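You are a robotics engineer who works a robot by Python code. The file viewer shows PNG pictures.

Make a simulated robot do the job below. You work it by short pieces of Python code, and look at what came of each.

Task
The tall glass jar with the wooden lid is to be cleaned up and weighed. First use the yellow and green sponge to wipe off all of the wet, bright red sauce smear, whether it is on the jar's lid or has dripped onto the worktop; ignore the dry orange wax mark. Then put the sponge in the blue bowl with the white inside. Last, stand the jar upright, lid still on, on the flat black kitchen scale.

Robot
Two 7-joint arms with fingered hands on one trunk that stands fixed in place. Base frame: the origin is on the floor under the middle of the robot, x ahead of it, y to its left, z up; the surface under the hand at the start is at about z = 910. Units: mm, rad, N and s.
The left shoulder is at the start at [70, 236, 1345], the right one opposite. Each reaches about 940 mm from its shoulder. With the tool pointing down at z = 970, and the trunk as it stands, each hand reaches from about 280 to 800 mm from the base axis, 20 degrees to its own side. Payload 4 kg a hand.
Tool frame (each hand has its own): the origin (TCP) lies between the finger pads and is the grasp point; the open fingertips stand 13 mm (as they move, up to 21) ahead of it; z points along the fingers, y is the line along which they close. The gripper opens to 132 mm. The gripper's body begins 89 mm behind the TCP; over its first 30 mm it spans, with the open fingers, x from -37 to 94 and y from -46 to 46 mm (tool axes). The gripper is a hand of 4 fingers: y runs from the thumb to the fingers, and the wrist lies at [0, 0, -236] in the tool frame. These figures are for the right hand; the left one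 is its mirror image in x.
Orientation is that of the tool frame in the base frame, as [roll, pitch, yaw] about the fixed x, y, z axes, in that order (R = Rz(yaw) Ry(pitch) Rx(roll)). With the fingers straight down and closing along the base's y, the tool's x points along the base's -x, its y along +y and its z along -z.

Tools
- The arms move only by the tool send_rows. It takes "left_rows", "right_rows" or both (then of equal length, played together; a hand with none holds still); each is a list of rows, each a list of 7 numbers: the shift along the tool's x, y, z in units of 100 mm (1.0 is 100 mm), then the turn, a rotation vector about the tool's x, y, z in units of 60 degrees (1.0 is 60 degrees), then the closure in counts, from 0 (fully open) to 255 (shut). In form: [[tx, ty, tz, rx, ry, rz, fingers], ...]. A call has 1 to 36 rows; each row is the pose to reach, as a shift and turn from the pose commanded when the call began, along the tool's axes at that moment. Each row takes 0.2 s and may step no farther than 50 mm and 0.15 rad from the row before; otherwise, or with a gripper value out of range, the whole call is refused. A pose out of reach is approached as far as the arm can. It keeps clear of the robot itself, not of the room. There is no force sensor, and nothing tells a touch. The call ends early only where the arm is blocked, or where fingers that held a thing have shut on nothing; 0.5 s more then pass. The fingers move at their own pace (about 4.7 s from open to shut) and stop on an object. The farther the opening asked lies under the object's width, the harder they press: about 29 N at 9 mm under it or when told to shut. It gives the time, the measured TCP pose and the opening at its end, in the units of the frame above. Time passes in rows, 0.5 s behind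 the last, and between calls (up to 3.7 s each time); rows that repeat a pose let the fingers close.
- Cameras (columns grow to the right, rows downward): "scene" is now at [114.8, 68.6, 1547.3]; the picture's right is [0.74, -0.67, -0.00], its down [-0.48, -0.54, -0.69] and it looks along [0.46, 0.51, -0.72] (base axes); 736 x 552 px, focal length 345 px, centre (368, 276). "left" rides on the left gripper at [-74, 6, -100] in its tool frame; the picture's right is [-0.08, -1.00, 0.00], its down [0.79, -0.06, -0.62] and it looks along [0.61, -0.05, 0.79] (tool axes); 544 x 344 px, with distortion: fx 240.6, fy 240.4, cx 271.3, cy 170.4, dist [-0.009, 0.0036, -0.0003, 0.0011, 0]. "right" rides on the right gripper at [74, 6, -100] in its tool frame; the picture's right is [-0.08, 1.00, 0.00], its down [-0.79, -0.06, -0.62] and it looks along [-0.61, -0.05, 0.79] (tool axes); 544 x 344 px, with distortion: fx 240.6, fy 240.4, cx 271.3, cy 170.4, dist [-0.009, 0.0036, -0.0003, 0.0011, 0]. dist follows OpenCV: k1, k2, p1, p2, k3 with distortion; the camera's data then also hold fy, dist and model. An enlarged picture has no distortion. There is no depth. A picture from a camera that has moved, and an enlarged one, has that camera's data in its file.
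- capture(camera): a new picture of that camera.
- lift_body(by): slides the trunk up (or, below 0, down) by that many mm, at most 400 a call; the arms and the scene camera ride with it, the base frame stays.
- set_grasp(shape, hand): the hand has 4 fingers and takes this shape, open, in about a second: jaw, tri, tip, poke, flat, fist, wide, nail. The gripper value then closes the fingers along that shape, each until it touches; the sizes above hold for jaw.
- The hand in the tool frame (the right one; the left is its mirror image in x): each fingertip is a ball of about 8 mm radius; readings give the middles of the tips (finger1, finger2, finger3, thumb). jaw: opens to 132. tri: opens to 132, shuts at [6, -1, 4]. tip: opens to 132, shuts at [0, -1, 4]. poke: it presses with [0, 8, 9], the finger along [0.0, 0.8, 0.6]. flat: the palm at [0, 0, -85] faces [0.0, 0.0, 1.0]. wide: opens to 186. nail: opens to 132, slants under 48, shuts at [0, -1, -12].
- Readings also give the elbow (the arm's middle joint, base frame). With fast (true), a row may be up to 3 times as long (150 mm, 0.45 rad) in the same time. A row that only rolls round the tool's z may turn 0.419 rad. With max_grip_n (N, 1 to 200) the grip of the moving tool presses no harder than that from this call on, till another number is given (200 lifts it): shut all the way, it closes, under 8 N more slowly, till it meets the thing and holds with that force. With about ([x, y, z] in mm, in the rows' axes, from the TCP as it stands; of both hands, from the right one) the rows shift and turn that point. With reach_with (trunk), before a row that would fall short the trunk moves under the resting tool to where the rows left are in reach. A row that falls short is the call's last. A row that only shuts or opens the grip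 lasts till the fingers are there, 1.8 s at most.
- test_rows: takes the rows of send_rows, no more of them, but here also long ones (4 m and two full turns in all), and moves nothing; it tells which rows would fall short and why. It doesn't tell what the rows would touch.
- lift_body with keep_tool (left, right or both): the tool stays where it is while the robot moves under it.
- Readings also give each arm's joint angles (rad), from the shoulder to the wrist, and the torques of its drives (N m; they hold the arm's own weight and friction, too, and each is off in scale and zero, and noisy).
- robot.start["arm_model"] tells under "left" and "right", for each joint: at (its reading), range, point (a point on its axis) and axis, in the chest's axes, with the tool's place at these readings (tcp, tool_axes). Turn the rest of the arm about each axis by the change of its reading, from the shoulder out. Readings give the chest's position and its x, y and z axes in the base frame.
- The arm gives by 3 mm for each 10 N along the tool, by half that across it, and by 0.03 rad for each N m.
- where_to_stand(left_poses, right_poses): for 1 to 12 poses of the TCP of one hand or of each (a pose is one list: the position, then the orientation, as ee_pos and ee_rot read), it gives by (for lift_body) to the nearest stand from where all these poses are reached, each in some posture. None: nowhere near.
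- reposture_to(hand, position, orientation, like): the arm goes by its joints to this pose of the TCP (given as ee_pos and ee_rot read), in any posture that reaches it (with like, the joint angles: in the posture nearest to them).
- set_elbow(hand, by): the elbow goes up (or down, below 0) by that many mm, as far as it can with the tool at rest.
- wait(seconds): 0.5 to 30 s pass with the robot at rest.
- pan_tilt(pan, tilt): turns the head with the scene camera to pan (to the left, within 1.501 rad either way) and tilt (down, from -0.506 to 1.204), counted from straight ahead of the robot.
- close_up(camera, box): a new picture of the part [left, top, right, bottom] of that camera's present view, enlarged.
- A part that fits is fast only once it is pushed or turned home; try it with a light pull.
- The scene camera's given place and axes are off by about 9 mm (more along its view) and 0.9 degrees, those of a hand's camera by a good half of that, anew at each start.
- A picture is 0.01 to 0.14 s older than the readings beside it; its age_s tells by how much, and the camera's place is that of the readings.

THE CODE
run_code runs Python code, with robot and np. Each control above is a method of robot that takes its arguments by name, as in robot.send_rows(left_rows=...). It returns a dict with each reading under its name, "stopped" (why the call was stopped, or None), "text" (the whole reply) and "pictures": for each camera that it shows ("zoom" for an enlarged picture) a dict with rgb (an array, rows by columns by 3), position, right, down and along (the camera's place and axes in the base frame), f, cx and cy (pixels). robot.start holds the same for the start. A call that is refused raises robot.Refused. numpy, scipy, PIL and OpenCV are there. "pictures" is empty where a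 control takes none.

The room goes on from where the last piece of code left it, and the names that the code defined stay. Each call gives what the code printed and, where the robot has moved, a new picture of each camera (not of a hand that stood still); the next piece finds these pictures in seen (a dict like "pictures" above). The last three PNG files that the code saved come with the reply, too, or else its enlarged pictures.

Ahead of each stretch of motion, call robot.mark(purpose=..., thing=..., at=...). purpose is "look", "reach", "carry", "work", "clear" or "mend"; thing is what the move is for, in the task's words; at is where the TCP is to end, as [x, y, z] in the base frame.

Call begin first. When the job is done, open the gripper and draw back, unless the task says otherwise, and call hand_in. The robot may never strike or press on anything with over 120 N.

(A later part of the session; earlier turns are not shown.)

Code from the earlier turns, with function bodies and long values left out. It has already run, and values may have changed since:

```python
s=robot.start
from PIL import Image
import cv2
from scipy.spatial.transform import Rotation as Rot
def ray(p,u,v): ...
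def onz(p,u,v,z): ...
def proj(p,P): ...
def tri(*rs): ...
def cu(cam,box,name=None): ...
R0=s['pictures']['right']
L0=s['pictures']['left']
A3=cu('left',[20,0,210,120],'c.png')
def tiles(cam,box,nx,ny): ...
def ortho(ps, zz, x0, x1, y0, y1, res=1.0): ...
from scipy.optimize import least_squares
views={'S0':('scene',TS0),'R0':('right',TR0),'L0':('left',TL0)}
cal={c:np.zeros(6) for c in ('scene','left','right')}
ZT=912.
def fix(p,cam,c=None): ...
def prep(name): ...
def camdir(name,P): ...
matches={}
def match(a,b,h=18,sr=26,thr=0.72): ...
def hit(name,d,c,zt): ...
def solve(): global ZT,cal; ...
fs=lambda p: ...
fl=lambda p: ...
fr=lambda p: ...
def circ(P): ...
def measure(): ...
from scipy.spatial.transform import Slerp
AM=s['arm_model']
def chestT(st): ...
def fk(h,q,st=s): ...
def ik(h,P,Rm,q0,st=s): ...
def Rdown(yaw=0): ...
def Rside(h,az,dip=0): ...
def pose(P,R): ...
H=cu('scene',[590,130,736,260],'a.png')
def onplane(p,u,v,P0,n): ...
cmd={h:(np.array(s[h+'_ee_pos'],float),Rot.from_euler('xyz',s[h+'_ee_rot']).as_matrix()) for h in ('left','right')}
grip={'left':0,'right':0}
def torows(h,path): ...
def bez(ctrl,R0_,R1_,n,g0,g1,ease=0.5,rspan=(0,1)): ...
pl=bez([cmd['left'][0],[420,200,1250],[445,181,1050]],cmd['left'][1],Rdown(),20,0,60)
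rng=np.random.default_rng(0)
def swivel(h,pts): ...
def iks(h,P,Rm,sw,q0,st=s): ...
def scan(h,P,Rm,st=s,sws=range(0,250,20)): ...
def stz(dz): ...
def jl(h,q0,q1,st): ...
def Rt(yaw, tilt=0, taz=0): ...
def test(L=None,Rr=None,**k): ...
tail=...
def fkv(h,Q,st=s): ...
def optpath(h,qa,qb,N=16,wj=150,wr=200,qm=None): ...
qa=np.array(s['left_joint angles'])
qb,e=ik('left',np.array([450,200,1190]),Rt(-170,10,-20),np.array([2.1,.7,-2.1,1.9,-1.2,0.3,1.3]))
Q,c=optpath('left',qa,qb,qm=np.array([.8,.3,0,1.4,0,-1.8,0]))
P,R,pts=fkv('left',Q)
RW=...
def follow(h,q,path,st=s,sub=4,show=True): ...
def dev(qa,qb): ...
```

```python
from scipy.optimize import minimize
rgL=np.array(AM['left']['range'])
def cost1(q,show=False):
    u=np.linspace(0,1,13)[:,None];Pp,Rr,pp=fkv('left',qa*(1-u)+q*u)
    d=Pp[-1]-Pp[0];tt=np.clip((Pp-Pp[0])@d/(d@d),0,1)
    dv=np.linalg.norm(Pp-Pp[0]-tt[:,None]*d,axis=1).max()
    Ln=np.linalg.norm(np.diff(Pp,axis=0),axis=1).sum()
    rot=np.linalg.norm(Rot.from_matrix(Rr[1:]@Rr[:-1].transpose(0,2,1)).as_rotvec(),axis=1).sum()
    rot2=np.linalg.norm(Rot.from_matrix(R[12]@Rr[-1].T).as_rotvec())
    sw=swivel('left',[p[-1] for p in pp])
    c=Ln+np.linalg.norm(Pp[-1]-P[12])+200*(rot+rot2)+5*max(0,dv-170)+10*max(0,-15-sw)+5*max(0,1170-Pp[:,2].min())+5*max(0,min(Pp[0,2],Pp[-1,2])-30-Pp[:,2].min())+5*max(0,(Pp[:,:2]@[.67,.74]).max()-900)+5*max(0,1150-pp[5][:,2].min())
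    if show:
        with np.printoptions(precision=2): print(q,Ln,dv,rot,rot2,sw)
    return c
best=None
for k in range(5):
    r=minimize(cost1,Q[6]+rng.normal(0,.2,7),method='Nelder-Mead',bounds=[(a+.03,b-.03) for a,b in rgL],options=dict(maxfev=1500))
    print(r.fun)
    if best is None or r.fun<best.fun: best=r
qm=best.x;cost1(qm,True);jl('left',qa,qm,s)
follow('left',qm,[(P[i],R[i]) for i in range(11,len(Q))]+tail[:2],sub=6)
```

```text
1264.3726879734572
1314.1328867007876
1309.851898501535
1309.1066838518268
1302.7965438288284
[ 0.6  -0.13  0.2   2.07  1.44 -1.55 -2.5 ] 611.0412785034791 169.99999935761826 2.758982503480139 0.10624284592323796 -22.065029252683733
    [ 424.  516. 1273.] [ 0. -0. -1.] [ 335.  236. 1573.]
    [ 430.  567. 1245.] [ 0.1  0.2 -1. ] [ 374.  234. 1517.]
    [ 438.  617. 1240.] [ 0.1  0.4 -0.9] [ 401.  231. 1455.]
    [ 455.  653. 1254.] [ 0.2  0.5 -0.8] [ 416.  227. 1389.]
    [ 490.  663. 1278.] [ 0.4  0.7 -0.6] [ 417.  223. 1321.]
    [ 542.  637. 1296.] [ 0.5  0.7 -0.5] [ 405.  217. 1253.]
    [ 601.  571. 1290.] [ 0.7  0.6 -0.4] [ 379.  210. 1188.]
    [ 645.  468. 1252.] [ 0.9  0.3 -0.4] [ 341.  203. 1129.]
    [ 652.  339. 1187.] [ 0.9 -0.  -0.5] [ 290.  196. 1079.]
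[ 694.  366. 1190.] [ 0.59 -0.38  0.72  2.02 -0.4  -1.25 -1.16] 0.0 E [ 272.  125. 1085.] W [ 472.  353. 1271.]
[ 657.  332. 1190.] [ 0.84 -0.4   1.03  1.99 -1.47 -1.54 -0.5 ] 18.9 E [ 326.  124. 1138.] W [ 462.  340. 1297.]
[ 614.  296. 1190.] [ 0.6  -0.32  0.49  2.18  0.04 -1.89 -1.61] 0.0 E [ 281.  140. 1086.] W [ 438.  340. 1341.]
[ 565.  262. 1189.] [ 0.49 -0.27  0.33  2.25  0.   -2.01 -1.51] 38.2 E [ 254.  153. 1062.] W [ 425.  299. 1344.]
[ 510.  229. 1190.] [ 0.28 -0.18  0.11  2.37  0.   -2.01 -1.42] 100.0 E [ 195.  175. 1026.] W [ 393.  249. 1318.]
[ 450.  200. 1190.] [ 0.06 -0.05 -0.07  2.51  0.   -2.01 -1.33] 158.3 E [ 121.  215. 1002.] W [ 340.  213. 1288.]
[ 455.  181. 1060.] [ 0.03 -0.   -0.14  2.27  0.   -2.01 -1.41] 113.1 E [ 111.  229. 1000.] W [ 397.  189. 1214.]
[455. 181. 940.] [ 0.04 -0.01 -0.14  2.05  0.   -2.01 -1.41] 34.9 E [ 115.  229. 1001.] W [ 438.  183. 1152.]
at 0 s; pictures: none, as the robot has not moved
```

```python
def cost2(q,swmin):
    pts=fk('left',q)[2];return cost1(q)+10*max(0,swmin-swivel('left',pts))
cands=[]
for swmin in (10,30,50):
    best=None
    for k in range(4):
        x=Q[7]+rng.normal(0,.2,7);x[4]=1.4;x[6]=-1.5
        for it in range(2):
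            r=minimize(cost2,x,args=(swmin,),method='Nelder-Mead',bounds=[(a+.03,b-.03) for a,b in rgL],options=dict(maxfev=700));x=r.x
        if best is None or r.fun<best.fun: best=r
    print(swmin,best.fun);cost1(best.x,True);jl('left',qa,best.x,s);cands.append(best.x)
    follow('left',best.x,[(P[i],R[i]) for i in (12,14,16)]+tail[:1],sub=10)
```

```text
10 1518.6214302688002
[ 0.55 -0.1   0.03  2.08  1.43 -1.35 -2.27] 664.0367135370477 169.99990016025046 2.7390958713702878 0.2692469365193035 -14.999995858916433
    [ 424.  516. 1273.] [ 0. -0. -1.] [ 335.  236. 1573.]
    [ 419.  572. 1249.] [ 0.   0.2 -1. ] [ 374.  235. 1516.]
    [ 416.  626. 1249.] [ 0.1  0.4 -0.9] [ 402.  234. 1453.]
    [ 428.  664. 1272.] [ 0.1  0.6 -0.8] [ 416.  230. 1385.]
    [ 463.  673. 1303.] [ 0.2  0.7 -0.6] [ 417.  226. 1315.]
    [ 520.  645. 1325.] [ 0.4  0.8 -0.4] [ 403.  221. 1245.]
    [ 587.  576. 1317.] [ 0.6  0.7 -0.3] [ 375.  215. 1179.]
    [ 641.  468. 1271.] [ 0.8  0.5 -0.4] [ 333.  208. 1119.]
    [ 655.  333. 1189.] [ 0.9  0.1 -0.5] [ 278.  201. 1069.]
[ 657.  332. 1190.] [ 0.61 -0.11  0.22  2.04  1.3  -1.66 -2.43] 0.0 E [ 292.  205. 1080.] W [ 452.  352. 1304.]
[ 565.  262. 1189.] [ 0.49 -0.27  0.33  2.25  0.   -2.01 -1.51] 38.2 E [ 254.  153. 1062.] W [ 425.  299. 1344.]
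[ 450.  200. 1190.] [ 0.06 -0.05 -0.07  2.51  0.   -2.01 -1.33] 158.3 E [ 121.  215. 1002.] W [ 340.  213. 1288.]
[ 455.  181. 1060.] [ 0.03 -0.   -0.14  2.27  0.   -2.01 -1.41] 113.1 E [ 111.  229. 1000.] W [ 397.  189. 1214.]
30 1717.802773985515
[ 0.56 -0.11  0.02  2.07  1.44 -1.32 -2.24] 665.4291258608292 169.7563349703033 2.718710361243252 0.29657461256972506 -14.904298525399069
    [ 424.  516. 1273.] [ 0. -0. -1.] [ 335.  236. 1573.]
    [ 418.  572. 1250.] [ 0.   0.2 -1. ] [ 374.  235. 1516.]
    [ 416.  626. 1251.] [ 0.1  0.4 -0.9] [ 402.  233. 1453.]
    [ 427.  663. 1274.] [ 0.1  0.6 -0.8] [ 416.  230. 1385.]
    [ 462.  672. 1305.] [ 0.2  0.8 -0.6] [ 417.  225. 1315.]
    [ 520.  644. 1327.] [ 0.4  0.8 -0.4] [ 403.  219. 1246.]
    [ 588.  574. 1319.] [ 0.6  0.7 -0.3] [ 375.  213. 1180.]
    [ 643.  467. 1271.] [ 0.8  0.5 -0.4] [ 333.  206. 1120.]
    [ 658.  332. 1190.] [ 0.9  0.2 -0.5] [ 279.  199. 1070.]
[ 657.  332. 1190.] [ 0.61 -0.12  0.23  2.04  1.27 -1.66 -2.42] 0.0 E [ 292.  202. 1080.] W [ 452.  352. 1304.]
[ 565.  262. 1189.] [ 0.49 -0.27  0.33  2.25  0.   -2.01 -1.51] 38.2 E [ 254.  153. 1062.] W [ 425.  299. 1344.]
[ 450.  200. 1190.] [ 0.06 -0.05 -0.07  2.51  0.   -2.01 -1.33] 158.3 E [ 121.  215. 1002.] W [ 340.  213. 1288.]
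[ 455.  181. 1060.] [ 0.03 -0.   -0.14  2.27  0.   -2.01 -1.41] 113.1 E [ 111.  229. 1000.] W [ 397.  189. 1214.]
50 1917.7244663853967
[ 0.56 -0.11  0.01  2.08  1.44 -1.31 -2.24] 664.4067383770188 168.998430056112 2.717952526632674 0.298635923251497 -14.999995055122122
    [ 424.  516. 1273.] [ 0. -0. -1.] [ 335.  236. 1573.]
    [ 418.  572. 1250.] [ 0.   0.2 -1. ] [ 374.  235. 1516.]
    [ 415.  625. 1251.] [ 0.1  0.4 -0.9] [ 402.  233. 1453.]
    [ 427.  662. 1274.] [ 0.1  0.6 -0.8] [ 416.  229. 1385.]
    [ 462.  672. 1305.] [ 0.2  0.8 -0.6] [ 417.  224. 1315.]
    [ 520.  643. 1327.] [ 0.4  0.8 -0.4] [ 403.  219. 1246.]
    [ 588.  574. 1319.] [ 0.6  0.7 -0.3] [ 375.  212. 1179.]
    [ 642.  466. 1271.] [ 0.8  0.5 -0.4] [ 333.  205. 1120.]
    [ 657.  332. 1190.] [ 0.9  0.2 -0.5] [ 278.  198. 1070.]
[ 657.  332. 1190.] [ 0.61 -0.12  0.23  2.04  1.27 -1.66 -2.42] 0.0 E [ 292.  202. 1080.] W [ 452.  352. 1304.]
[ 565.  262. 1189.] [ 0.49 -0.27  0.33  2.25  0.   -2.01 -1.51] 38.2 E [ 254.  153. 1062.] W [ 425.  299. 1344.]
[ 450.  200. 1190.] [ 0.06 -0.05 -0.07  2.51  0.   -2.01 -1.33] 158.3 E [ 121.  215. 1002.] W [ 340.  213. 1288.]
[ 455.  181. 1060.] [ 0.03 -0.   -0.14  2.27  0.   -2.01 -1.41] 113.1 E [ 111.  229. 1000.] W [ 397.  189. 1214.]
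at 0 s; pictures: none, as the robot has not moved
```

```python
last=s
def show(r):
    global last
    last=r
    print('t',r['time_s'],'stopped',r['stopped'])
    for h in ('left','right'):
        print(h,r[h+'_ee_pos'],r[h+'_ee_rot'],'w',r[h+'_width'],'q',r[h+'_joint angles'],'tau',r[h+'_joint torques'],'E',r[h+'_elbow'])
    print('chest',r['chest position'])
    known=('time_s','left_','right_','trunk','chest','head')
    for l in r['text'].split('\n'):
        if not l.startswith(known): print('>>',l)
def sync(r,h): cmd[h]=(np.array(r[h+'_ee_pos'],float),Rot.from_euler('xyz',r[h+'_ee_rot']).as_matrix())
def go(L=None,Rr=None,**k):
    a={}
    if L and Rr:
        n=max(len(L),len(Rr));L=L+[L[-1]]*(n-len(L));Rr=Rr+[Rr[-1]]*(n-len(Rr))
    if L: a['left_rows']=torows('left',L)
    if Rr: a['right_rows']=torows('right',Rr)
    r=robot.send_rows(**a,**k)
    for h,p in (('left',L),('right',Rr)):
        if p:
            cmd[h]=(np.array(p[-1][0],float),p[-1][1]);grip[h]=p[-1][2]
            e=np.array(r[h+'_ee_pos'])-cmd[h][0]
            print(h,'err',e,np.degrees(Rot.from_matrix(Rot.from_euler('xyz',r[h+'_ee_rot']).as_matrix()@cmd[h][1].T).as_rotvec()))
    show(r);return r
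pr=bez([cmd['right'][0],[480,-60,1230],[405,10,1055]],cmd['right'][1],Rside('right',60,8),22,0,0)
tt=test(None,pr+[([470,165,1000],Rside('right',60,8)),([537,281,985],Rside('right',60,8))]);print(tt)
if 'short' not in tt and 'REFUSED' not in tt:
    robot.mark(purpose='reach',thing='tall glass jar with the wooden lid',at=[405,10,1055])
    r=go(None,pr)
```

```text
every row is in reach
right err [-1.4 -2.4  2.8] [-0.1  0.1 -0. ]
t 5.6 stopped None
left [430.2, 516.5, 1270.2] [-3.141, 0.0, -3.139] w 131.9 q [2.285, -0.086, 1.67, 1.67, 1.461, 0.703, -1.587] tau [15.24, -6.04, -4.73, -4.79, 0.19, -0.16, 0.17] E [336.5, 235.8, 1571.6]
right [403.6, 7.6, 1057.8] [-3.136, -1.428, 1.041] w 131.6 q [0.883, 1.045, -1.883, 2.332, 0.475, -0.14, 2.292] tau [8.61, 4.65, 7.94, 6.69, 1.14, 0.59, 0.05] E [217.2, -519.8, 1210.7]
chest [4.1, 0.5, 1344.7]
>> right joints allow a turn about the tool's z of: [0.698, -5.236]
at 6 s; pictures: scene, right
```

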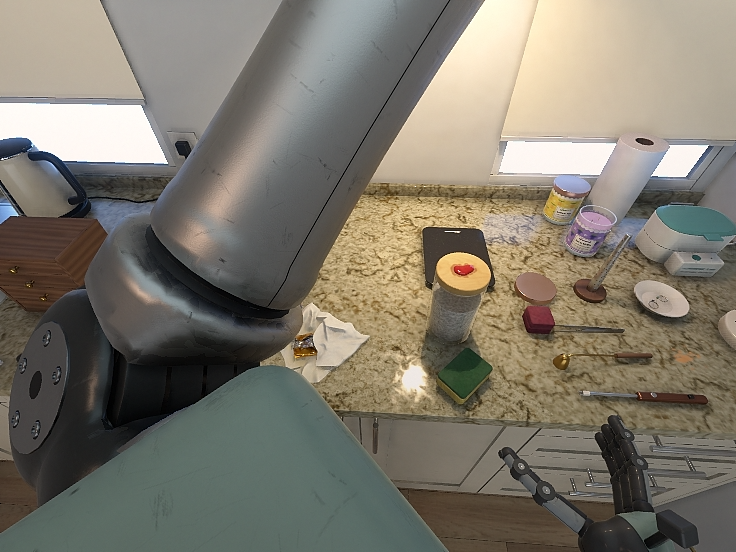

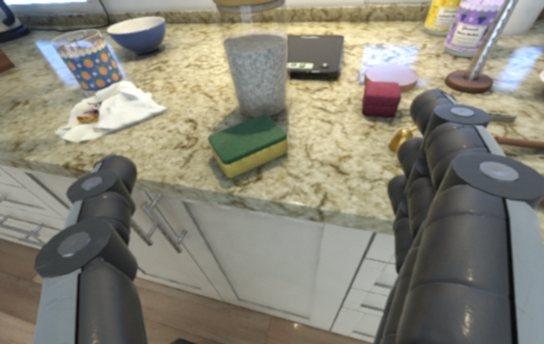

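```python
TR1=tiles('right',[0,0,544,230],4,3);views['R1']=('right',TR1)
match('S0','R1',thr=.65);match('R0','R1',thr=.65);match('L0','R1',thr=.65);solve()
measure()
C1=cu('right',[190,0,370,120],'a.png')
C2=cu('right',[40,0,200,100],'b.png')
C3=cu('scene',[480,400,660,535],'c.png')
print(C1['position'],C3['position'],r['right_fingertips'])
cp=robot.capture(camera='right');print(cp['text'])
```

```text
S0 R1 640 [-11.3  -2.5]
R0 R1 231 [-11.3  -0.3]
L0 R1 236 [-7.3 -1.7]
{'scene': array([-1.35, -0.09, -4.89, -0.56, -0.53, -0.32]), 'left': array([ 0.19,  1.62,  2.29, -0.41, -0.17,  0.21]), 'right': array([ 3.22, -4.62,  4.78,  0.28, -0.15, -0.46])} 917.1924066944391
S0 R0 530 0.19
S0 L0 120 0.1
S0 R1 640 0.21
R0 R1 231 0.21
L0 R1 236 0.19
sauce (array([ 531.2,  281.9, 1097.2]), [0.5, 0.5])
far (array([503.2, 214.3, 947.3]), [0.3, 0.3])
right (array([503.9, 151.4, 946.6]), [0.5, 0.5])
left (array([410.1, 214.4, 945.8]), [1.1, 1.1])
near (array([409.6, 150.3, 948.2]), [0.9, 0.9])
1090 (array([536.2, 284.7]), np.float64(49.3), np.float64(0.5)) (array([533.4, 285.7]), np.float64(49.7), np.float64(0.7)) (array([535. , 278.9]), np.float64(52.1), np.float64(0.4))
1095 (array([531.6, 282.4]), np.float64(48.7), np.float64(0.5)) (array([531.6, 281.9]), np.float64(49.0), np.float64(0.7)) (array([534.4, 283.2]), np.float64(51.2), np.float64(0.4))
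1100 (array([527., 280.]), np.float64(48.2), np.float64(0.5)) (array([529.8, 278.2]), np.float64(48.3), np.float64(0.7)) (array([533.7, 287.6]), np.float64(50.3), np.float64(0.4))
1105 (array([522.4, 277.6]), np.float64(47.7), np.float64(0.5)) (array([528.1, 274.5]), np.float64(47.5), np.float64(0.7)) (array([533.1, 291.9]), np.float64(49.3), np.float64(0.4))
base (array([533.1, 282.8]), np.float64(49.0), np.float64(1.0))
[ 362.3  -69.7 1145.3] [ 113.8   66.5 1547.7] [[22.9, 73.4, 5.5], [-0.1, 73.8, 5.0], [-22.3, 73.9, 4.8], [-0.4, -74.7, 4.7]]
taken
at 6 s; pictures: a.png, b.png, c.png
```

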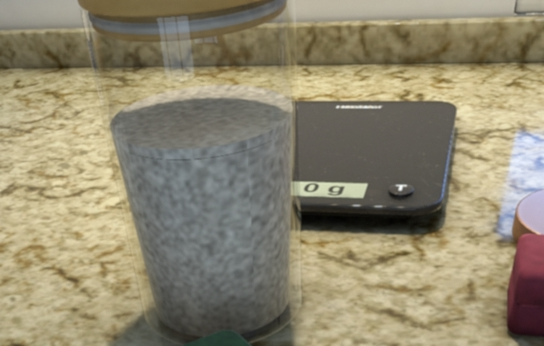

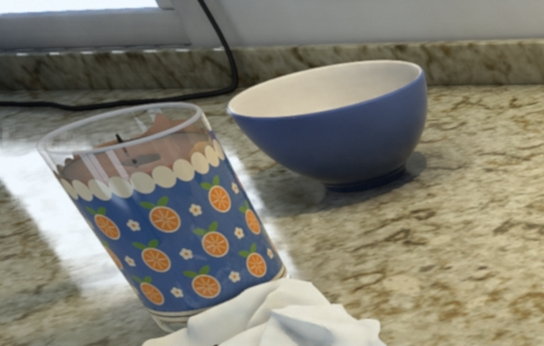

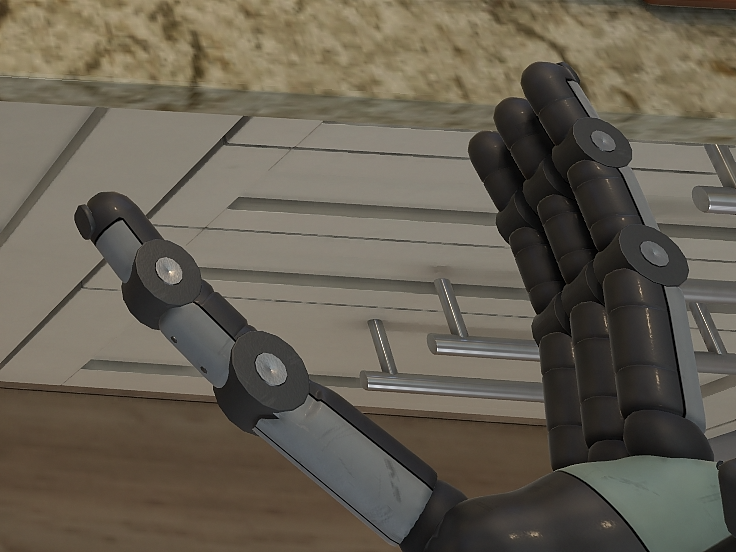

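```python
def tips(r,h):
    return np.array(r[h+'_fingertips'])@Rot.from_euler('xyz',r[h+'_ee_rot']).as_matrix().T+np.array(r[h+'_ee_pos'])
def overlay(p,Ps,name,rad=8,k=1):
    im=cv2.resize(np.ascontiguousarray(p['rgb']),None,fx=k,fy=k,interpolation=cv2.INTER_CUBIC)
    for X in Ps:
        d=X-p['position'];d/=np.linalg.norm(d);a=np.cross(d,[.3,.2,1]);a/=np.linalg.norm(a);b=np.cross(d,a)
        th=np.linspace(0,2*np.pi,30)
        uv=proj(p,X+rad*(np.outer(np.cos(th),a)+np.outer(np.sin(th),b)))*k
        cv2.polylines(im,[uv.round().astype(np.int32)],True,(0,255,0),1)
    Image.fromarray(im).save(name)
r1=r
print(proj(fs(C3),tips(r1,'right')),proj(fs(H),tips(s,'right'))[0])
overlay(fs(C3),tips(r1,'right'),'a.png')
overlay(fr(seen['right']),tips(r1,'right'),'b.png',k=2)
overlay(fl(L0),tips(s,'left'),'c.png',k=2)
for zz in (975,980,985,990,995):
    print(zz,circ([onz(fl(A3),*uv,zz) for uv in [(119,3),(109,60),(135,155),(215,238),(320,273),(390,245),(421,170)]]),
      circ([onz(fr(C2),*uv,zz) for uv in [(228,108),(270,80),(330,65),(385,60),(424,70),(380,98),(310,113),(255,118)]]))
```

```text
[[552.8  90. ]
 [526.5 126.2]
 [501.2 158.5]
 [118.2 220.9]] [265.6 476.7]
975 (array([404.8, 754.7]), np.float64(75.4), np.float64(1.7)) (array([411.2, 800.8]), np.float64(79.0), np.float64(2.4))
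980 (array([406. , 751.8]), np.float64(74.5), np.float64(1.7)) (array([410. , 775.3]), np.float64(76.7), np.float64(2.3))
985 (array([407.2, 748.9]), np.float64(73.5), np.float64(1.7)) (array([408.7, 749.8]), np.float64(74.3), np.float64(2.2))
990 (array([408.4, 746. ]), np.float64(72.6), np.float64(1.6)) (array([407.5, 724.2]), np.float64(72.0), np.float64(2.2))
995 (array([409.6, 743.1]), np.float64(71.6), np.float64(1.6)) (array([406.2, 698.7]), np.float64(69.7), np.float64(2.1))
at 6 s; pictures: a.png, b.png, c.png
```

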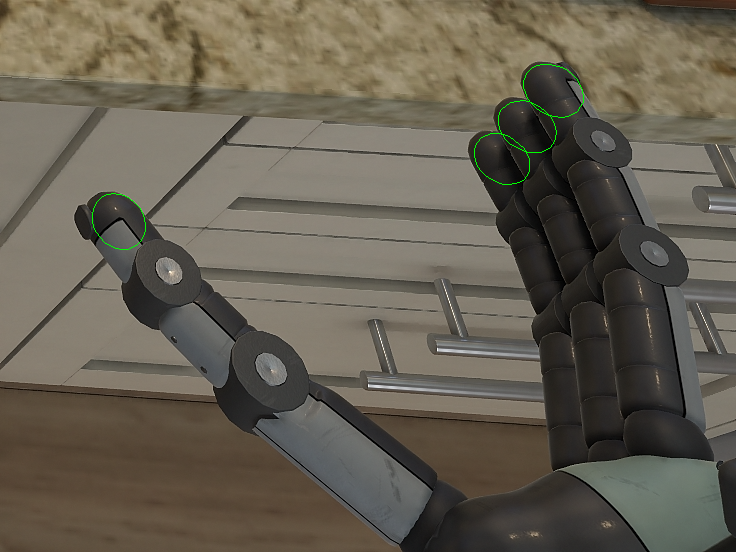

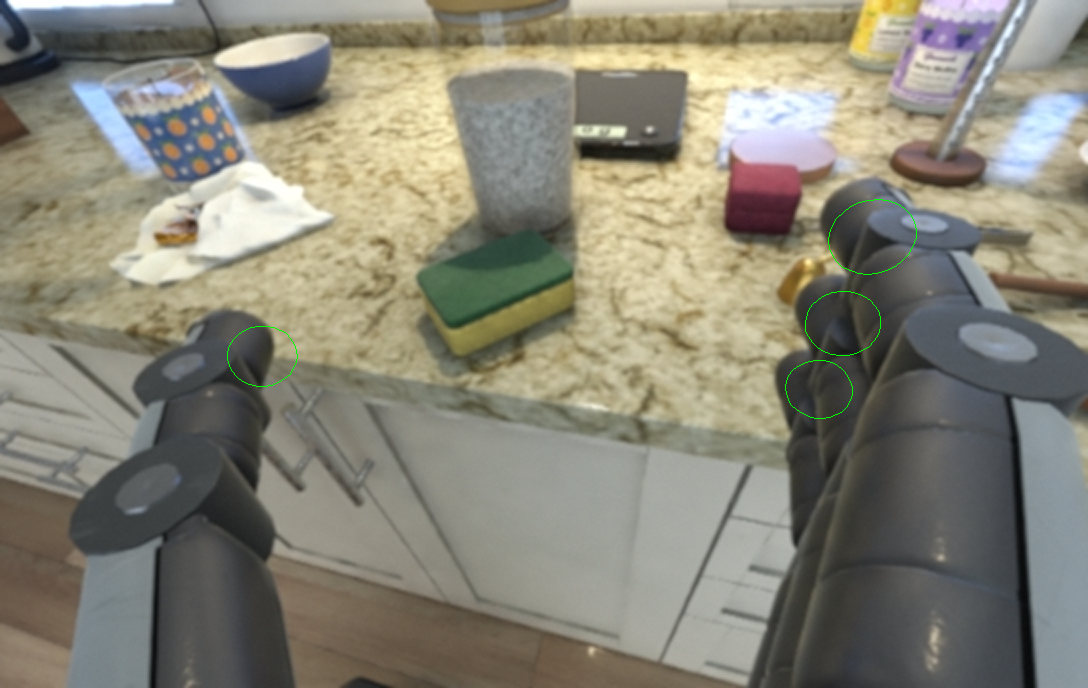

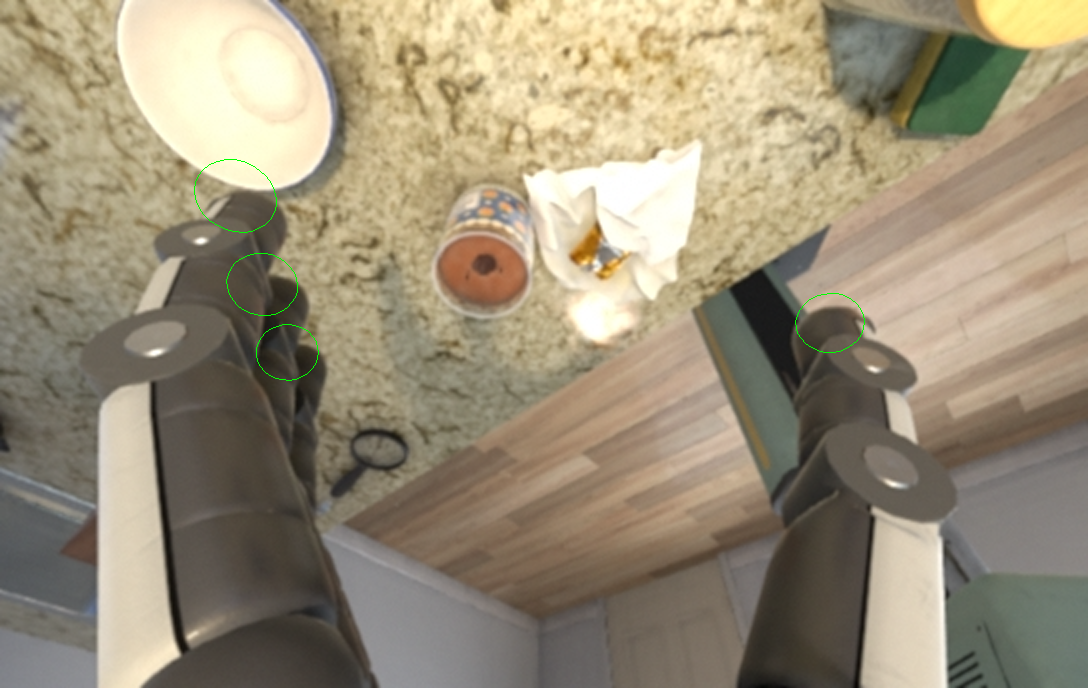

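```python
R1=seen['right']
known=[] # (view, picture, 3D, uv, sigma mm)
for X,uv in zip(tips(r1,'right'),[(552,90),(525,125),(500,157),(117,220)]): known.append(('S1',C3,X,uv,1.2))
known.append(('S0',H,tips(s,'right')[0],(256,466),1.5))
for X,X0,uv in zip(tips(r1,'right'),tips(s,'right'),[(866,216),(833,308),(810,380),(236,341)]):
    known.append(('R1',R1,X,np.array(uv)/2,1.2));known.append(('R0',R0,X0,np.array(uv)/2,1.2))
for X,uv in zip(tips(s,'left'),[(245,228),(274,308),(296,372),(827,337)]): known.append(('L0',L0,X,np.array(uv)/2,1.))
views['S1']=('scene',[C3])
vc={}
def solve():
    global cal,ZT,vc
    names=list(views)
    def un(x):
        c={'scene':x[:6],'left':x[6:12],'right':x[12:18]}
        return c,x[18],{n:c[views[n][0]]+x[19+6*i:25+6*i] for i,n in enumerate(names)}
    sig=np.r_[5,5,9,.6,.6,.6,[3,3,5,.35,.35,.35]*2]
    sv=np.array([.5,.5,.5,.06,.06,.06]*len(names))
    def res(x):
        c,zt,v=un(x);r=[x[:18]/sig,[(zt-910)/8],x[19:]/sv]
        for (a,b),(da,db) in matches.items():
            e=(hit(a,da,{views[a][0]:v[a]},zt)-hit(b,db,{views[b][0]:v[b]},zt))[:,:2].ravel()
            e=np.sign(e)*np.sqrt(np.log1p(e*e))
            r.append(e/max(1,np.sqrt(len(da)/20))/0.4)
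        for n,p,X,uv,sg in known:
            o,d=ray(fix(p,views[n][0],v[n]),*uv);r.append(np.cross(X-o,d)/sg)
        return np.concatenate(r)
    o=least_squares(res,np.r_[cal['scene'],cal['left'],cal['right'],ZT,np.zeros(len(sv))]);x=o.x
    cal,ZT,vc=un(x)
    with np.printoptions(precision=2):
        print(cal,ZT,'+-',np.sqrt(np.linalg.inv(o.jac.T@o.jac)[18,18]),o.cost);print(dict(zip(names,x[19:].reshape(-1,6))))
        print([(n,round(float(np.linalg.norm(np.cross(X-ray(fix(p,views[n][0],vc[n]),*uv)[0],ray(fix(p,views[n][0],vc[n]),*uv)[1]))),1)) for n,p,X,uv,sg in known])
solve();measure()
for rr,p in ((s,R0),(r1,R1)):
    print(Rot.from_euler('xyz',rr['right_ee_rot']).as_matrix().T@(p['position']-rr['right_ee_pos']))
```

```text
{'scene': array([ 0.5 ,  0.1 , -1.72, -0.56, -0.47, -0.11]), 'left': array([-0.74, -3.68,  1.22, -0.35, -0.37,  0.33]), 'right': array([ 4.31, -3.25,  9.33,  0.34, -0.12, -0.27])} 912.1049030484164 +- 0.6615643537067457 95.98642598856712
{'S0': array([-0.07, -0.06,  0.1 ,  0.01, -0.02,  0.  ]), 'R0': array([-1.33, -0.72,  0.39,  0.03, -0.07,  0.03]), 'L0': array([-0.02, -0.1 ,  0.01, -0.01, -0.01,  0.01]), 'R1': array([ 1.45,  0.63, -0.3 , -0.02,  0.07, -0.03]), 'S1': array([ 0.08,  0.06, -0.11, -0.01,  0.02, -0.  ])}
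[('S1', 0.5), ('S1', 0.4), ('S1', 0.3), ('S1', 0.7), ('S0', 2.2), ('R1', 1.6), ('R0', 2.8), ('R1', 2.0), ('R0', 2.0), ('R1', 1.5), ('R0', 2.5), ('R1', 2.6), ('R0', 0.4), ('L0', 1.3), ('L0', 0.8), ('L0', 0.3), ('L0', 1.9)]
sauce (array([ 534.9,  282.2, 1094.6]), [1.5, 1.5])
far (array([507. , 215.4, 943.5]), [1.5, 1.5])
right (array([507.8, 152.4, 942.1]), [0.7, 0.7])
left (array([413.7, 215. , 940.7]), [1.3, 1.3])
near (array([413. , 150.6, 943. ]), [0.8, 0.8])
1090 (array([536.6, 282.8]), np.float64(49.0), np.float64(0.5)) (array([536.9, 285.3]), np.float64(49.4), np.float64(0.7)) (array([538.6, 282.9]), np.float64(51.5), np.float64(0.4))
1095 (array([532. , 280.5]), np.float64(48.4), np.float64(0.5)) (array([535.1, 281.6]), np.float64(48.7), np.float64(0.7)) (array([538. , 287.2]), np.float64(50.6), np.float64(0.4))
1100 (array([527.4, 278.1]), np.float64(47.9), np.float64(0.5)) (array([533.3, 277.9]), np.float64(48.0), np.float64(0.6)) (array([537.4, 291.6]), np.float64(49.6), np.float64(0.4))
1105 (array([522.8, 275.8]), np.float64(47.4), np.float64(0.4)) (array([531.5, 274.1]), np.float64(47.3), np.float64(0.6)) (array([536.8, 295.9]), np.float64(48.7), np.float64(0.4))
base (array([536.8, 283.6]), np.float64(48.2), np.float64(2.0))
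[  72.9    8.3 -103. ]
[ 74.1   2.9 -99.2]
at 6 s; pictures: none, as the robot has not moved
```

```python
known=[k for k in known if k[0][0]=='S']
def nominal(p,rr,h):
    Rr=Rot.from_euler('xyz',rr[h+'_ee_rot']).as_matrix();q=dict(p)
    q['position']=np.array([74. if h=='right' else -74.,6,-100])
    for k in ('right','down','along'): q[k]=Rr.T@p[k]
    return q
handk=[('right',nominal(R0,s,'right'),np.array(X),np.array(uv)/2) for X,uv in zip(s['right_fingertips'],[(866,216),(833,308),(810,380),(236,341)])]
handk+=[('left',nominal(L0,s,'left'),np.array(X),np.array(uv)/2) for X,uv in zip(s['left_fingertips'],[(245,228),(274,308),(296,372),(827,337)])]
def solve():
    global cal,ZT,vc
    names=list(views)
    def un(x):
        c={'scene':x[:6],'left':x[6:12],'right':x[12:18]}
        return c,x[18],{n:c[views[n][0]]+x[19+6*i:25+6*i] for i,n in enumerate(names)}
    sig=np.r_[5,5,9,.6,.6,.6,[3,3,5,.35,.35,.35]*2]
    sv=np.array([1.6,1.6,1.6,.08,.08,.08]*len(names))
    def res(x):
        c,zt,v=un(x);r=[x[:18]/sig,[(zt-910)/8],x[19:]/sv]
        for (a,b),(da,db) in matches.items():
            e=(hit(a,da,{views[a][0]:v[a]},zt)-hit(b,db,{views[b][0]:v[b]},zt))[:,:2].ravel()
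            e=np.sign(e)*np.sqrt(np.log1p(e*e))
            r.append(e/max(1,np.sqrt(len(da)/20))/0.4)
        for n,p,X,uv,sg in known:
            o,d=ray(fix(p,views[n][0],v[n]),*uv);r.append(np.cross(X-o,d)/sg/2)
        for h,p,X,uv in handk:
            o,d=ray(fix(p,h,c[h]),*uv);r.append(np.cross(X-o,d)/1.0)
        return np.concatenate(r)
    o=least_squares(res,np.r_[cal['scene'],cal['left'],cal['right'],ZT,np.zeros(len(sv))]);x=o.x
    cal,ZT,vc=un(x)
    with np.printoptions(precision=2):
        print(cal,ZT,'+-',np.sqrt(np.linalg.inv(o.jac.T@o.jac)[18,18]),o.cost);print(dict(zip(names,x[19:].reshape(-1,6)[:,:3])))
fv=lambda p,n:fix(p,views[n][0],vc[n])
fs=lambda p:fv(p,'S0');fl=lambda p:fv(p,'L0');fr=lambda p:fv(p,'R0')
solve();measure()
```

```text
{'scene': array([-0.02, -0.19, -3.31, -0.54, -0.51, -0.17]), 'left': array([-1.41, -2.04, -0.93, -0.34, -0.3 ,  0.3 ]), 'right': array([ 3.56, -2.18,  9.02,  0.31, -0.12, -0.33])} 912.8928735663865 +- 1.632837458924178 72.40766421875537
{'S0': array([-0.11, -0.25,  0.11]), 'R0': array([-0.58, -1.33, -0.66]), 'L0': array([-0.48, -0.42,  1.5 ]), 'R1': array([ 2.04, -1.1 , -0.93]), 'S1': array([ 0.11,  0.23, -0.22])}
sauce (array([ 535.1,  283. , 1093.9]), [0.5, 0.5])
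far (array([506.7, 215.4, 943.3]), [0.3, 0.3])
right (array([507.2, 152.1, 942.6]), [0.5, 0.5])
left (array([413.2, 215.6, 941.6]), [1.1, 1.1])
near (array([412.6, 151.2, 944. ]), [0.9, 0.9])
1090 (array([537.1, 284.3]), np.float64(49.1), np.float64(0.5)) (array([536.2, 284.2]), np.float64(49.5), np.float64(0.7)) (array([538.4, 282.8]), np.float64(51.8), np.float64(0.4))
1095 (array([532.5, 281.9]), np.float64(48.6), np.float64(0.4)) (array([534.4, 280.5]), np.float64(48.8), np.float64(0.7)) (array([537.8, 287.1]), np.float64(50.8), np.float64(0.4))
1100 (array([527.8, 279.6]), np.float64(48.1), np.float64(0.4)) (array([532.6, 276.8]), np.float64(48.0), np.float64(0.6)) (array([537.2, 291.5]), np.float64(49.9), np.float64(0.4))
1105 (array([523.2, 277.2]), np.float64(47.5), np.float64(0.4)) (array([530.8, 273. ]), np.float64(47.3), np.float64(0.6)) (array([536.6, 295.8]), np.float64(49.0), np.float64(0.4))
base (array([536.9, 284.2]), np.float64(49.2), np.float64(1.0))
at 6 s; pictures: none, as the robot has not moved
```

```python
Pe=np.array([450,190,1210.]);Re=Rt(-180,8,0)
qe,e=ik('left',Pe,Re,qb);print(qe,e)
robot.mark(purpose='reach',thing='yellow and green sponge',at=Pe.tolist())
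try:
    r=robot.reposture_to(hand='left',position=pose(Pe,Re)[:3],orientation=pose(Pe,Re)[3:],like=[float(v) for v in qe]);show(r)
except robot.Refused as ex: print('refused',ex)
```

```text
[ 2.4  0.7 -2.   2.2 -1.4  0.4  1.4] 0.0053820982100718125
refused it found no way there; nothing moved
at 6 s; pictures: scene
```

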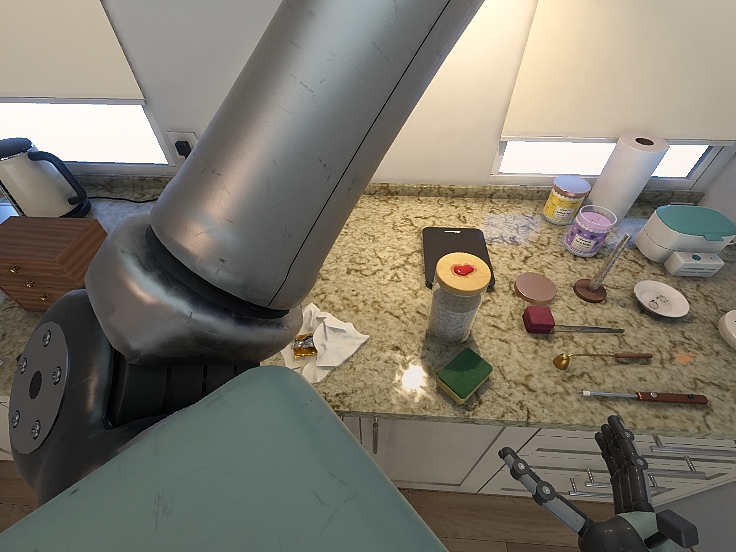

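```python
for k in (11,10,9,8):
    Pe=P[k]+[0,0,40];Re=R[k]
    qe,e=ik('left',Pe,Re,Q[k])
    robot.mark(purpose='reach',thing='yellow and green sponge',at=[float(v) for v in Pe.round()])
    try:
        r=robot.reposture_to(hand='left',position=pose(Pe,Re)[:3],orientation=pose(Pe,Re)[3:],like=[float(v) for v in qe]);print(k,Pe,qe);show(r);break
    except robot.Refused as ex: print(k,'refused',ex)
```

```text
11 refused it found no way there; nothing moved
10 [ 719.8  401.9 1231.3] [ 0.7  1.1 -0.7  2.  -0.3 -1.   0.8]
t 13.9 stopped None
left [720.3, 402.0, 1231.4] [1.882, -0.67, 1.611] w 132.0 q [0.773, 1.15, -0.712, 1.969, -0.298, -0.967, 0.81] tau [13.44, 8.62, 13.81, 1.89, 1.77, -0.18, 0.26] E [197.3, 544.4, 1244.7]
right [403.0, 8.4, 1058.5] [-3.136, -1.428, 1.043] w 131.6 q [0.885, 1.045, -1.883, 2.334, 0.473, -0.14, 2.293] tau [8.17, 5.27, 7.47, 6.35, 1.22, 0.63, 0.02] E [219.8, -521.8, 1209.4]
chest [4.3, 0.8, 1343.8]
at 14 s; pictures: scene, left
```

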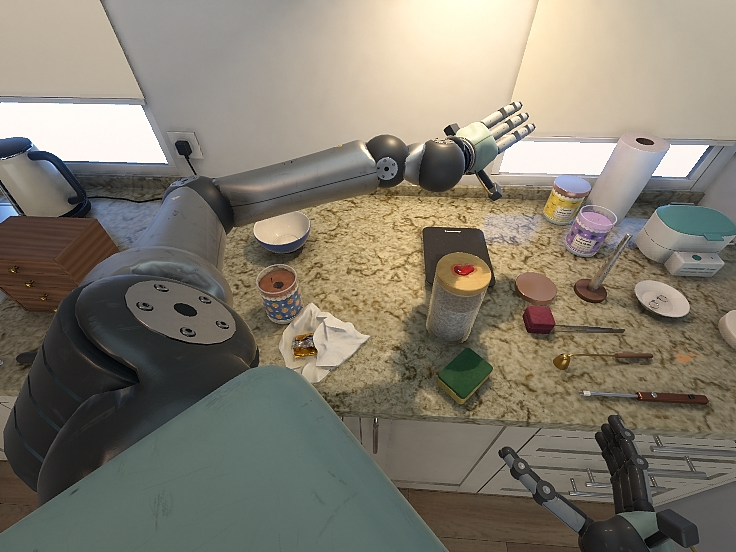

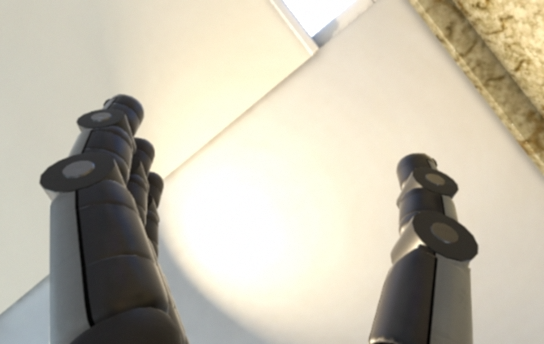

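```python
r2=r
D1=cu('scene',[225,195,345,285]);D2=cu('scene',[440,90,560,180])
cmd['left']=(Pe.copy(),Re.copy())
RS=Rt(-180)
pl=bez([Pe,[500,215,1230],[450,180,1190],[456,183.5,1130],[456,183.5,990]],Re,RS,22,0,85,rspan=(0,0.72))
tl=[([456,183.5,938],RS),([450,183.5,1140],RS),([500,283,1145],RS),([500,283,1115],RS),([575,283,1115],RS),([540,300,1160],RS),([500,430,1160],RS),([440,650,1100],Rt(-120)),([408,750,1050],Rt(-90,10,60)),([408,750,970],Rt(-90,10,60))]
tt=test(pl+tl);print(tt)
follow('left',r2['left_joint angles'],pl[1::2]+tl,sub=2)
tt=test(pl)
if 'short' not in tt and 'REFUSED' not in tt:
    robot.mark(purpose='reach',thing='yellow and green sponge',at=[456,183.5,940])
    r=go(pl)
```

```text
left hand would fall short: row 30, 31 (row 30: joint 3, 5 at its end (1 is at the shoulder); short by 139.0 mm and 0.646 rad; another posture of the arm reaches the last pose; with reach_with the robot looks for a place from which the rows are in reach)
[ 697.  383. 1231.] [ 0.81  1.16 -0.64  2.02 -0.65 -0.93  0.99] 0.0 E [ 200.  545. 1256.] W [ 478.  343. 1309.]
[ 667.  357. 1230.] [ 0.92  1.13 -0.61  2.07 -1.09 -0.84  1.22] 0.0 E [ 216.  542. 1268.] W [ 457.  335. 1337.]
[ 631.  327. 1228.] [ 1.09  1.08 -0.64  2.1  -1.46 -0.67  1.39] 0.0 E [ 242.  532. 1285.] W [ 440.  321. 1368.]
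[ 590.  292. 1223.] [ 1.63  1.12 -1.21  2.15 -1.47 -0.36  1.49] 0.0 E [ 245.  536. 1368.] W [ 430.  301. 1397.]
[ 546.  256. 1213.] [ 1.97  1.04 -1.55  2.16 -1.47 -0.08  1.5 ] 0.0 E [ 256.  519. 1425.] W [ 427.  272. 1417.]
[ 503.  222. 1195.] [ 2.09  0.91 -1.71  2.15 -1.47  0.15  1.46] 0.0 E [ 277.  491. 1460.] W [ 432.  237. 1420.]
[ 470.  195. 1158.] [ 2.06  0.78 -1.78  2.1  -1.47  0.28  1.38] 0.0 E [ 309.  458. 1467.] W [ 448.  202. 1393.]
[ 458.  185. 1107.] [ 1.97  0.72 -1.83  2.07 -1.43  0.26  1.33] 0.0 E [ 333.  440. 1448.] W [ 458.  185. 1343.]
[ 456.  184. 1059.] [ 1.88  0.71 -1.88  2.07 -1.37  0.16  1.34] 0.0 E [ 342.  438. 1424.] W [ 456.  183. 1295.]
[ 456.  183. 1019.] [ 1.81  0.7  -1.92  2.05 -1.32  0.07  1.32] 0.0 E [ 349.  436. 1402.] W [ 456.  183. 1256.]
[456. 184. 990.] [ 1.75  0.69 -1.95  2.02 -1.27  0.01  1.31] 0.0 E [ 354.  433. 1387.] W [ 456.  183. 1226.]
[456. 184. 938.] [ 1.65  0.66 -2.    1.96 -1.2  -0.08  1.26] 0.0 E [ 361.  427. 1358.] W [ 456.  183. 1174.]
[ 450.  184. 1140.] [ 2.04  0.72 -1.81  2.09 -1.47  0.34  1.35] 0.0 E [ 324.  440. 1467.] W [ 450.  183. 1376.]
[ 500.  283. 1145.] [ 2.14  0.84 -2.01  1.88 -1.47  0.35  0.97] 0.0 E [ 288.  476. 1472.] W [ 500.  283. 1381.]
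[ 500.  283. 1115.] [ 2.09  0.85 -2.03  1.9  -1.42  0.3   0.99] 0.0 E [ 293.  478. 1459.] W [ 500.  283. 1351.]
[ 575.  283. 1115.] [ 2.04  0.68 -2.07  1.56 -1.39  0.36  0.82] 0.0 E [ 332.  433. 1462.] W [ 575.  283. 1351.]
[ 540.  300. 1160.] [ 2.16  0.77 -2.06  1.69 -1.47  0.4   0.83] 0.0 E [ 300.  458. 1483.] W [ 540.  300. 1396.]
[ 500.  430. 1160.] [ 2.4   1.   -2.36  1.7  -1.47  0.4   0.55] 0.0 E [ 225.  515. 1483.] W [ 500.  430. 1396.]
[ 440.  650. 1100.] [ 2.4   1.24 -2.57  1.23 -1.47  0.29  0.93] 8.9 E [ 175.  558. 1424.] W [ 445.  651. 1331.]
[ 408.  750. 1050.] [ 2.45  1.44 -2.57  1.16 -1.36  0.02  1.25] 0.0 E [ 128.  577. 1376.] W [ 388.  715. 1283.]
[408. 750. 970.] [ 2.16  1.42 -2.57  1.16 -1.1   0.11  1.33] 0.0 E [ 142.  576. 1363.] W [ 388.  715. 1203.]
left err [ 0.9  0.3 -2.1] [ 0.1 -0.2  0.2]
t 19.4 stopped None
left [456.9, 183.8, 987.9] [-3.14, -0.003, 0.004] w 86.1 q [1.937, 0.618, -2.194, 2.056, -1.08, 0.075, 1.368] tau [16.94, -1.84, 10.1, -1.22, 0.28, -0.23, 0.21] E [353.3, 415.6, 1435.0]
right [402.8, 8.7, 1057.9] [-3.132, -1.428, 1.039] w 131.6 q [0.887, 1.045, -1.887, 2.334, 0.476, -0.14, 2.293] tau [8.37, 5.08, 7.39, 6.43, 1.23, 0.65, -0.03] E [219.7, -520.1, 1211.9]
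chest [4.7, -0.7, 1345.1]
>> left joints allow a turn about the tool's z of: [4.363, -1.745]
at 19 s; pictures: scene, left, 095_zoom.png, 096_zoom.png
```

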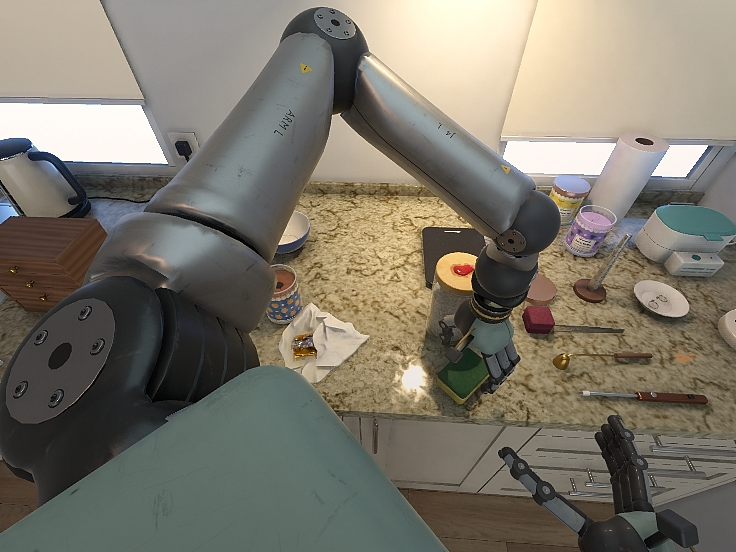

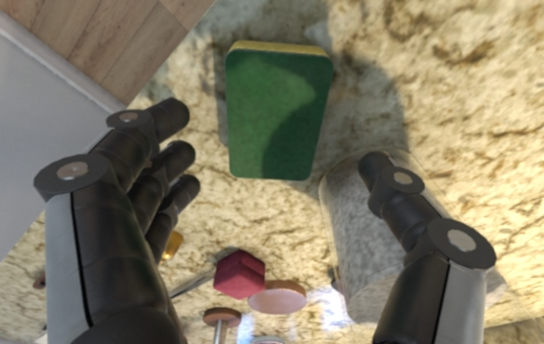

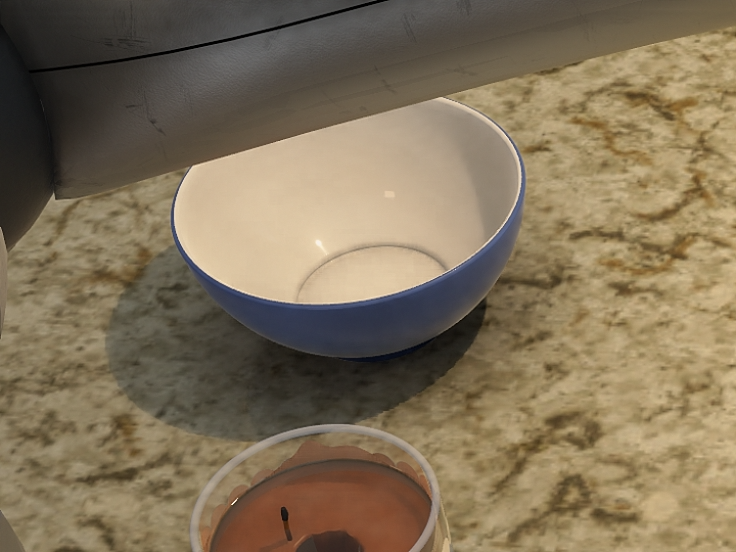

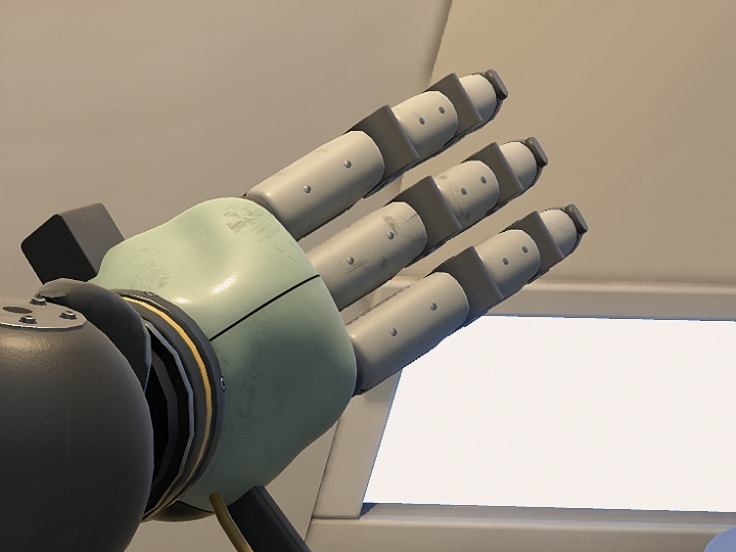

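```python
r3=r;print(r['left_fingertips'],tips(r,'left'))
L3=seen['left']
views['L3']=('left',tiles('left',[100,0,544,300],2,2))
match('S0','L3',thr=.7);match('R1','L3',thr=.7);match('L0','L3',thr=.7);solve()
E1=cu('right',[180,50,330,185]);E2=cu('left',[180,20,380,200])
def drawpoly(p,polys,name,k=2,balls=()):
    overlay(p,balls,name,k=k)
    im=np.array(Image.open(name))
    for X in polys: cv2.polylines(im,[(proj(p,np.array(X,float))*k).round().astype(np.int32)],True,(255,0,255),1)
    Image.fromarray(im).save(name)
measure()
def rect(c,a,b,z): return [[c[0]+i*a,c[1]+j*b,z] for i,j in ((1,1),(1,-1),(-1,-1),(-1,1))]
sp=[rect((460,183.5),47,32,z) for z in (ZT,ZT+30)]
drawpoly(fix(E1,'right'),sp,'a.png',balls=tips(r,'left'));drawpoly(fv(E2,'L3'),sp,'b.png')
```

```text
[[-22.5, 51.9, 5.2], [-0.6, 52.3, 4.7], [23.0, 51.6, 4.8], [0.3, -52.8, 4.1]] [[434.6 131.8 982.5]
 [456.5 131.5 983.1]
 [480.1 132.3 983.1]
 [457.  236.6 983.9]]
S0 L3 139 [-0.1  1.3]
R1 L3 92 [3.1 1.7]
L0 L3 26 [0.3 1.6]
{'scene': array([ 0.15, -0.34, -2.98, -0.55, -0.52, -0.15]), 'left': array([-1.18, -1.89, -1.23, -0.26, -0.39,  0.29]), 'right': array([ 3.68, -2.16,  9.32,  0.32, -0.12, -0.32])} 912.2451577893488 +- 1.3924559823864622 100.16746842895101
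{'S0': array([-0.13, -0.32,  0.18]), 'R0': array([-0.47, -1.18, -0.37]), 'L0': array([-0.75, -0.75,  1.73]), 'R1': array([ 2.19, -1.02, -0.58]), 'S1': array([ 0.15,  0.29, -0.28]), 'L3': array([-0.56, -0.  , -1.12])}
sauce (array([ 535.6,  283.3, 1093.3]), [0.5, 0.5])
far (array([507.1, 215.7, 942.7]), [0.3, 0.3])
right (array([507.7, 152.4, 942. ]), [0.5, 0.5])
left (array([413.7, 216. , 941. ]), [1.2, 1.2])
near (array([413. , 151.6, 943.3]), [0.9, 0.9])
1090 (array([537.1, 284.4]), np.float64(49.1), np.float64(0.5)) (array([536.5, 284.2]), np.float64(49.4), np.float64(0.7)) (array([538.6, 283.4]), np.float64(51.6), np.float64(0.4))
1095 (array([532.5, 282. ]), np.float64(48.6), np.float64(0.4)) (array([534.7, 280.5]), np.float64(48.7), np.float64(0.7)) (array([538. , 287.7]), np.float64(50.7), np.float64(0.4))
1100 (array([527.9, 279.7]), np.float64(48.0), np.float64(0.4)) (array([532.9, 276.7]), np.float64(48.0), np.float64(0.6)) (array([537.4, 292.1]), np.float64(49.8), np.float64(0.4))
1105 (array([523.3, 277.3]), np.float64(47.5), np.float64(0.4)) (array([531.1, 273. ]), np.float64(47.3), np.float64(0.6)) (array([536.8, 296.4]), np.float64(48.8), np.float64(0.4))
base (array([537.3, 284.6]), np.float64(49.2), np.float64(1.0))
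at 19 s; pictures: a.png, b.png
```

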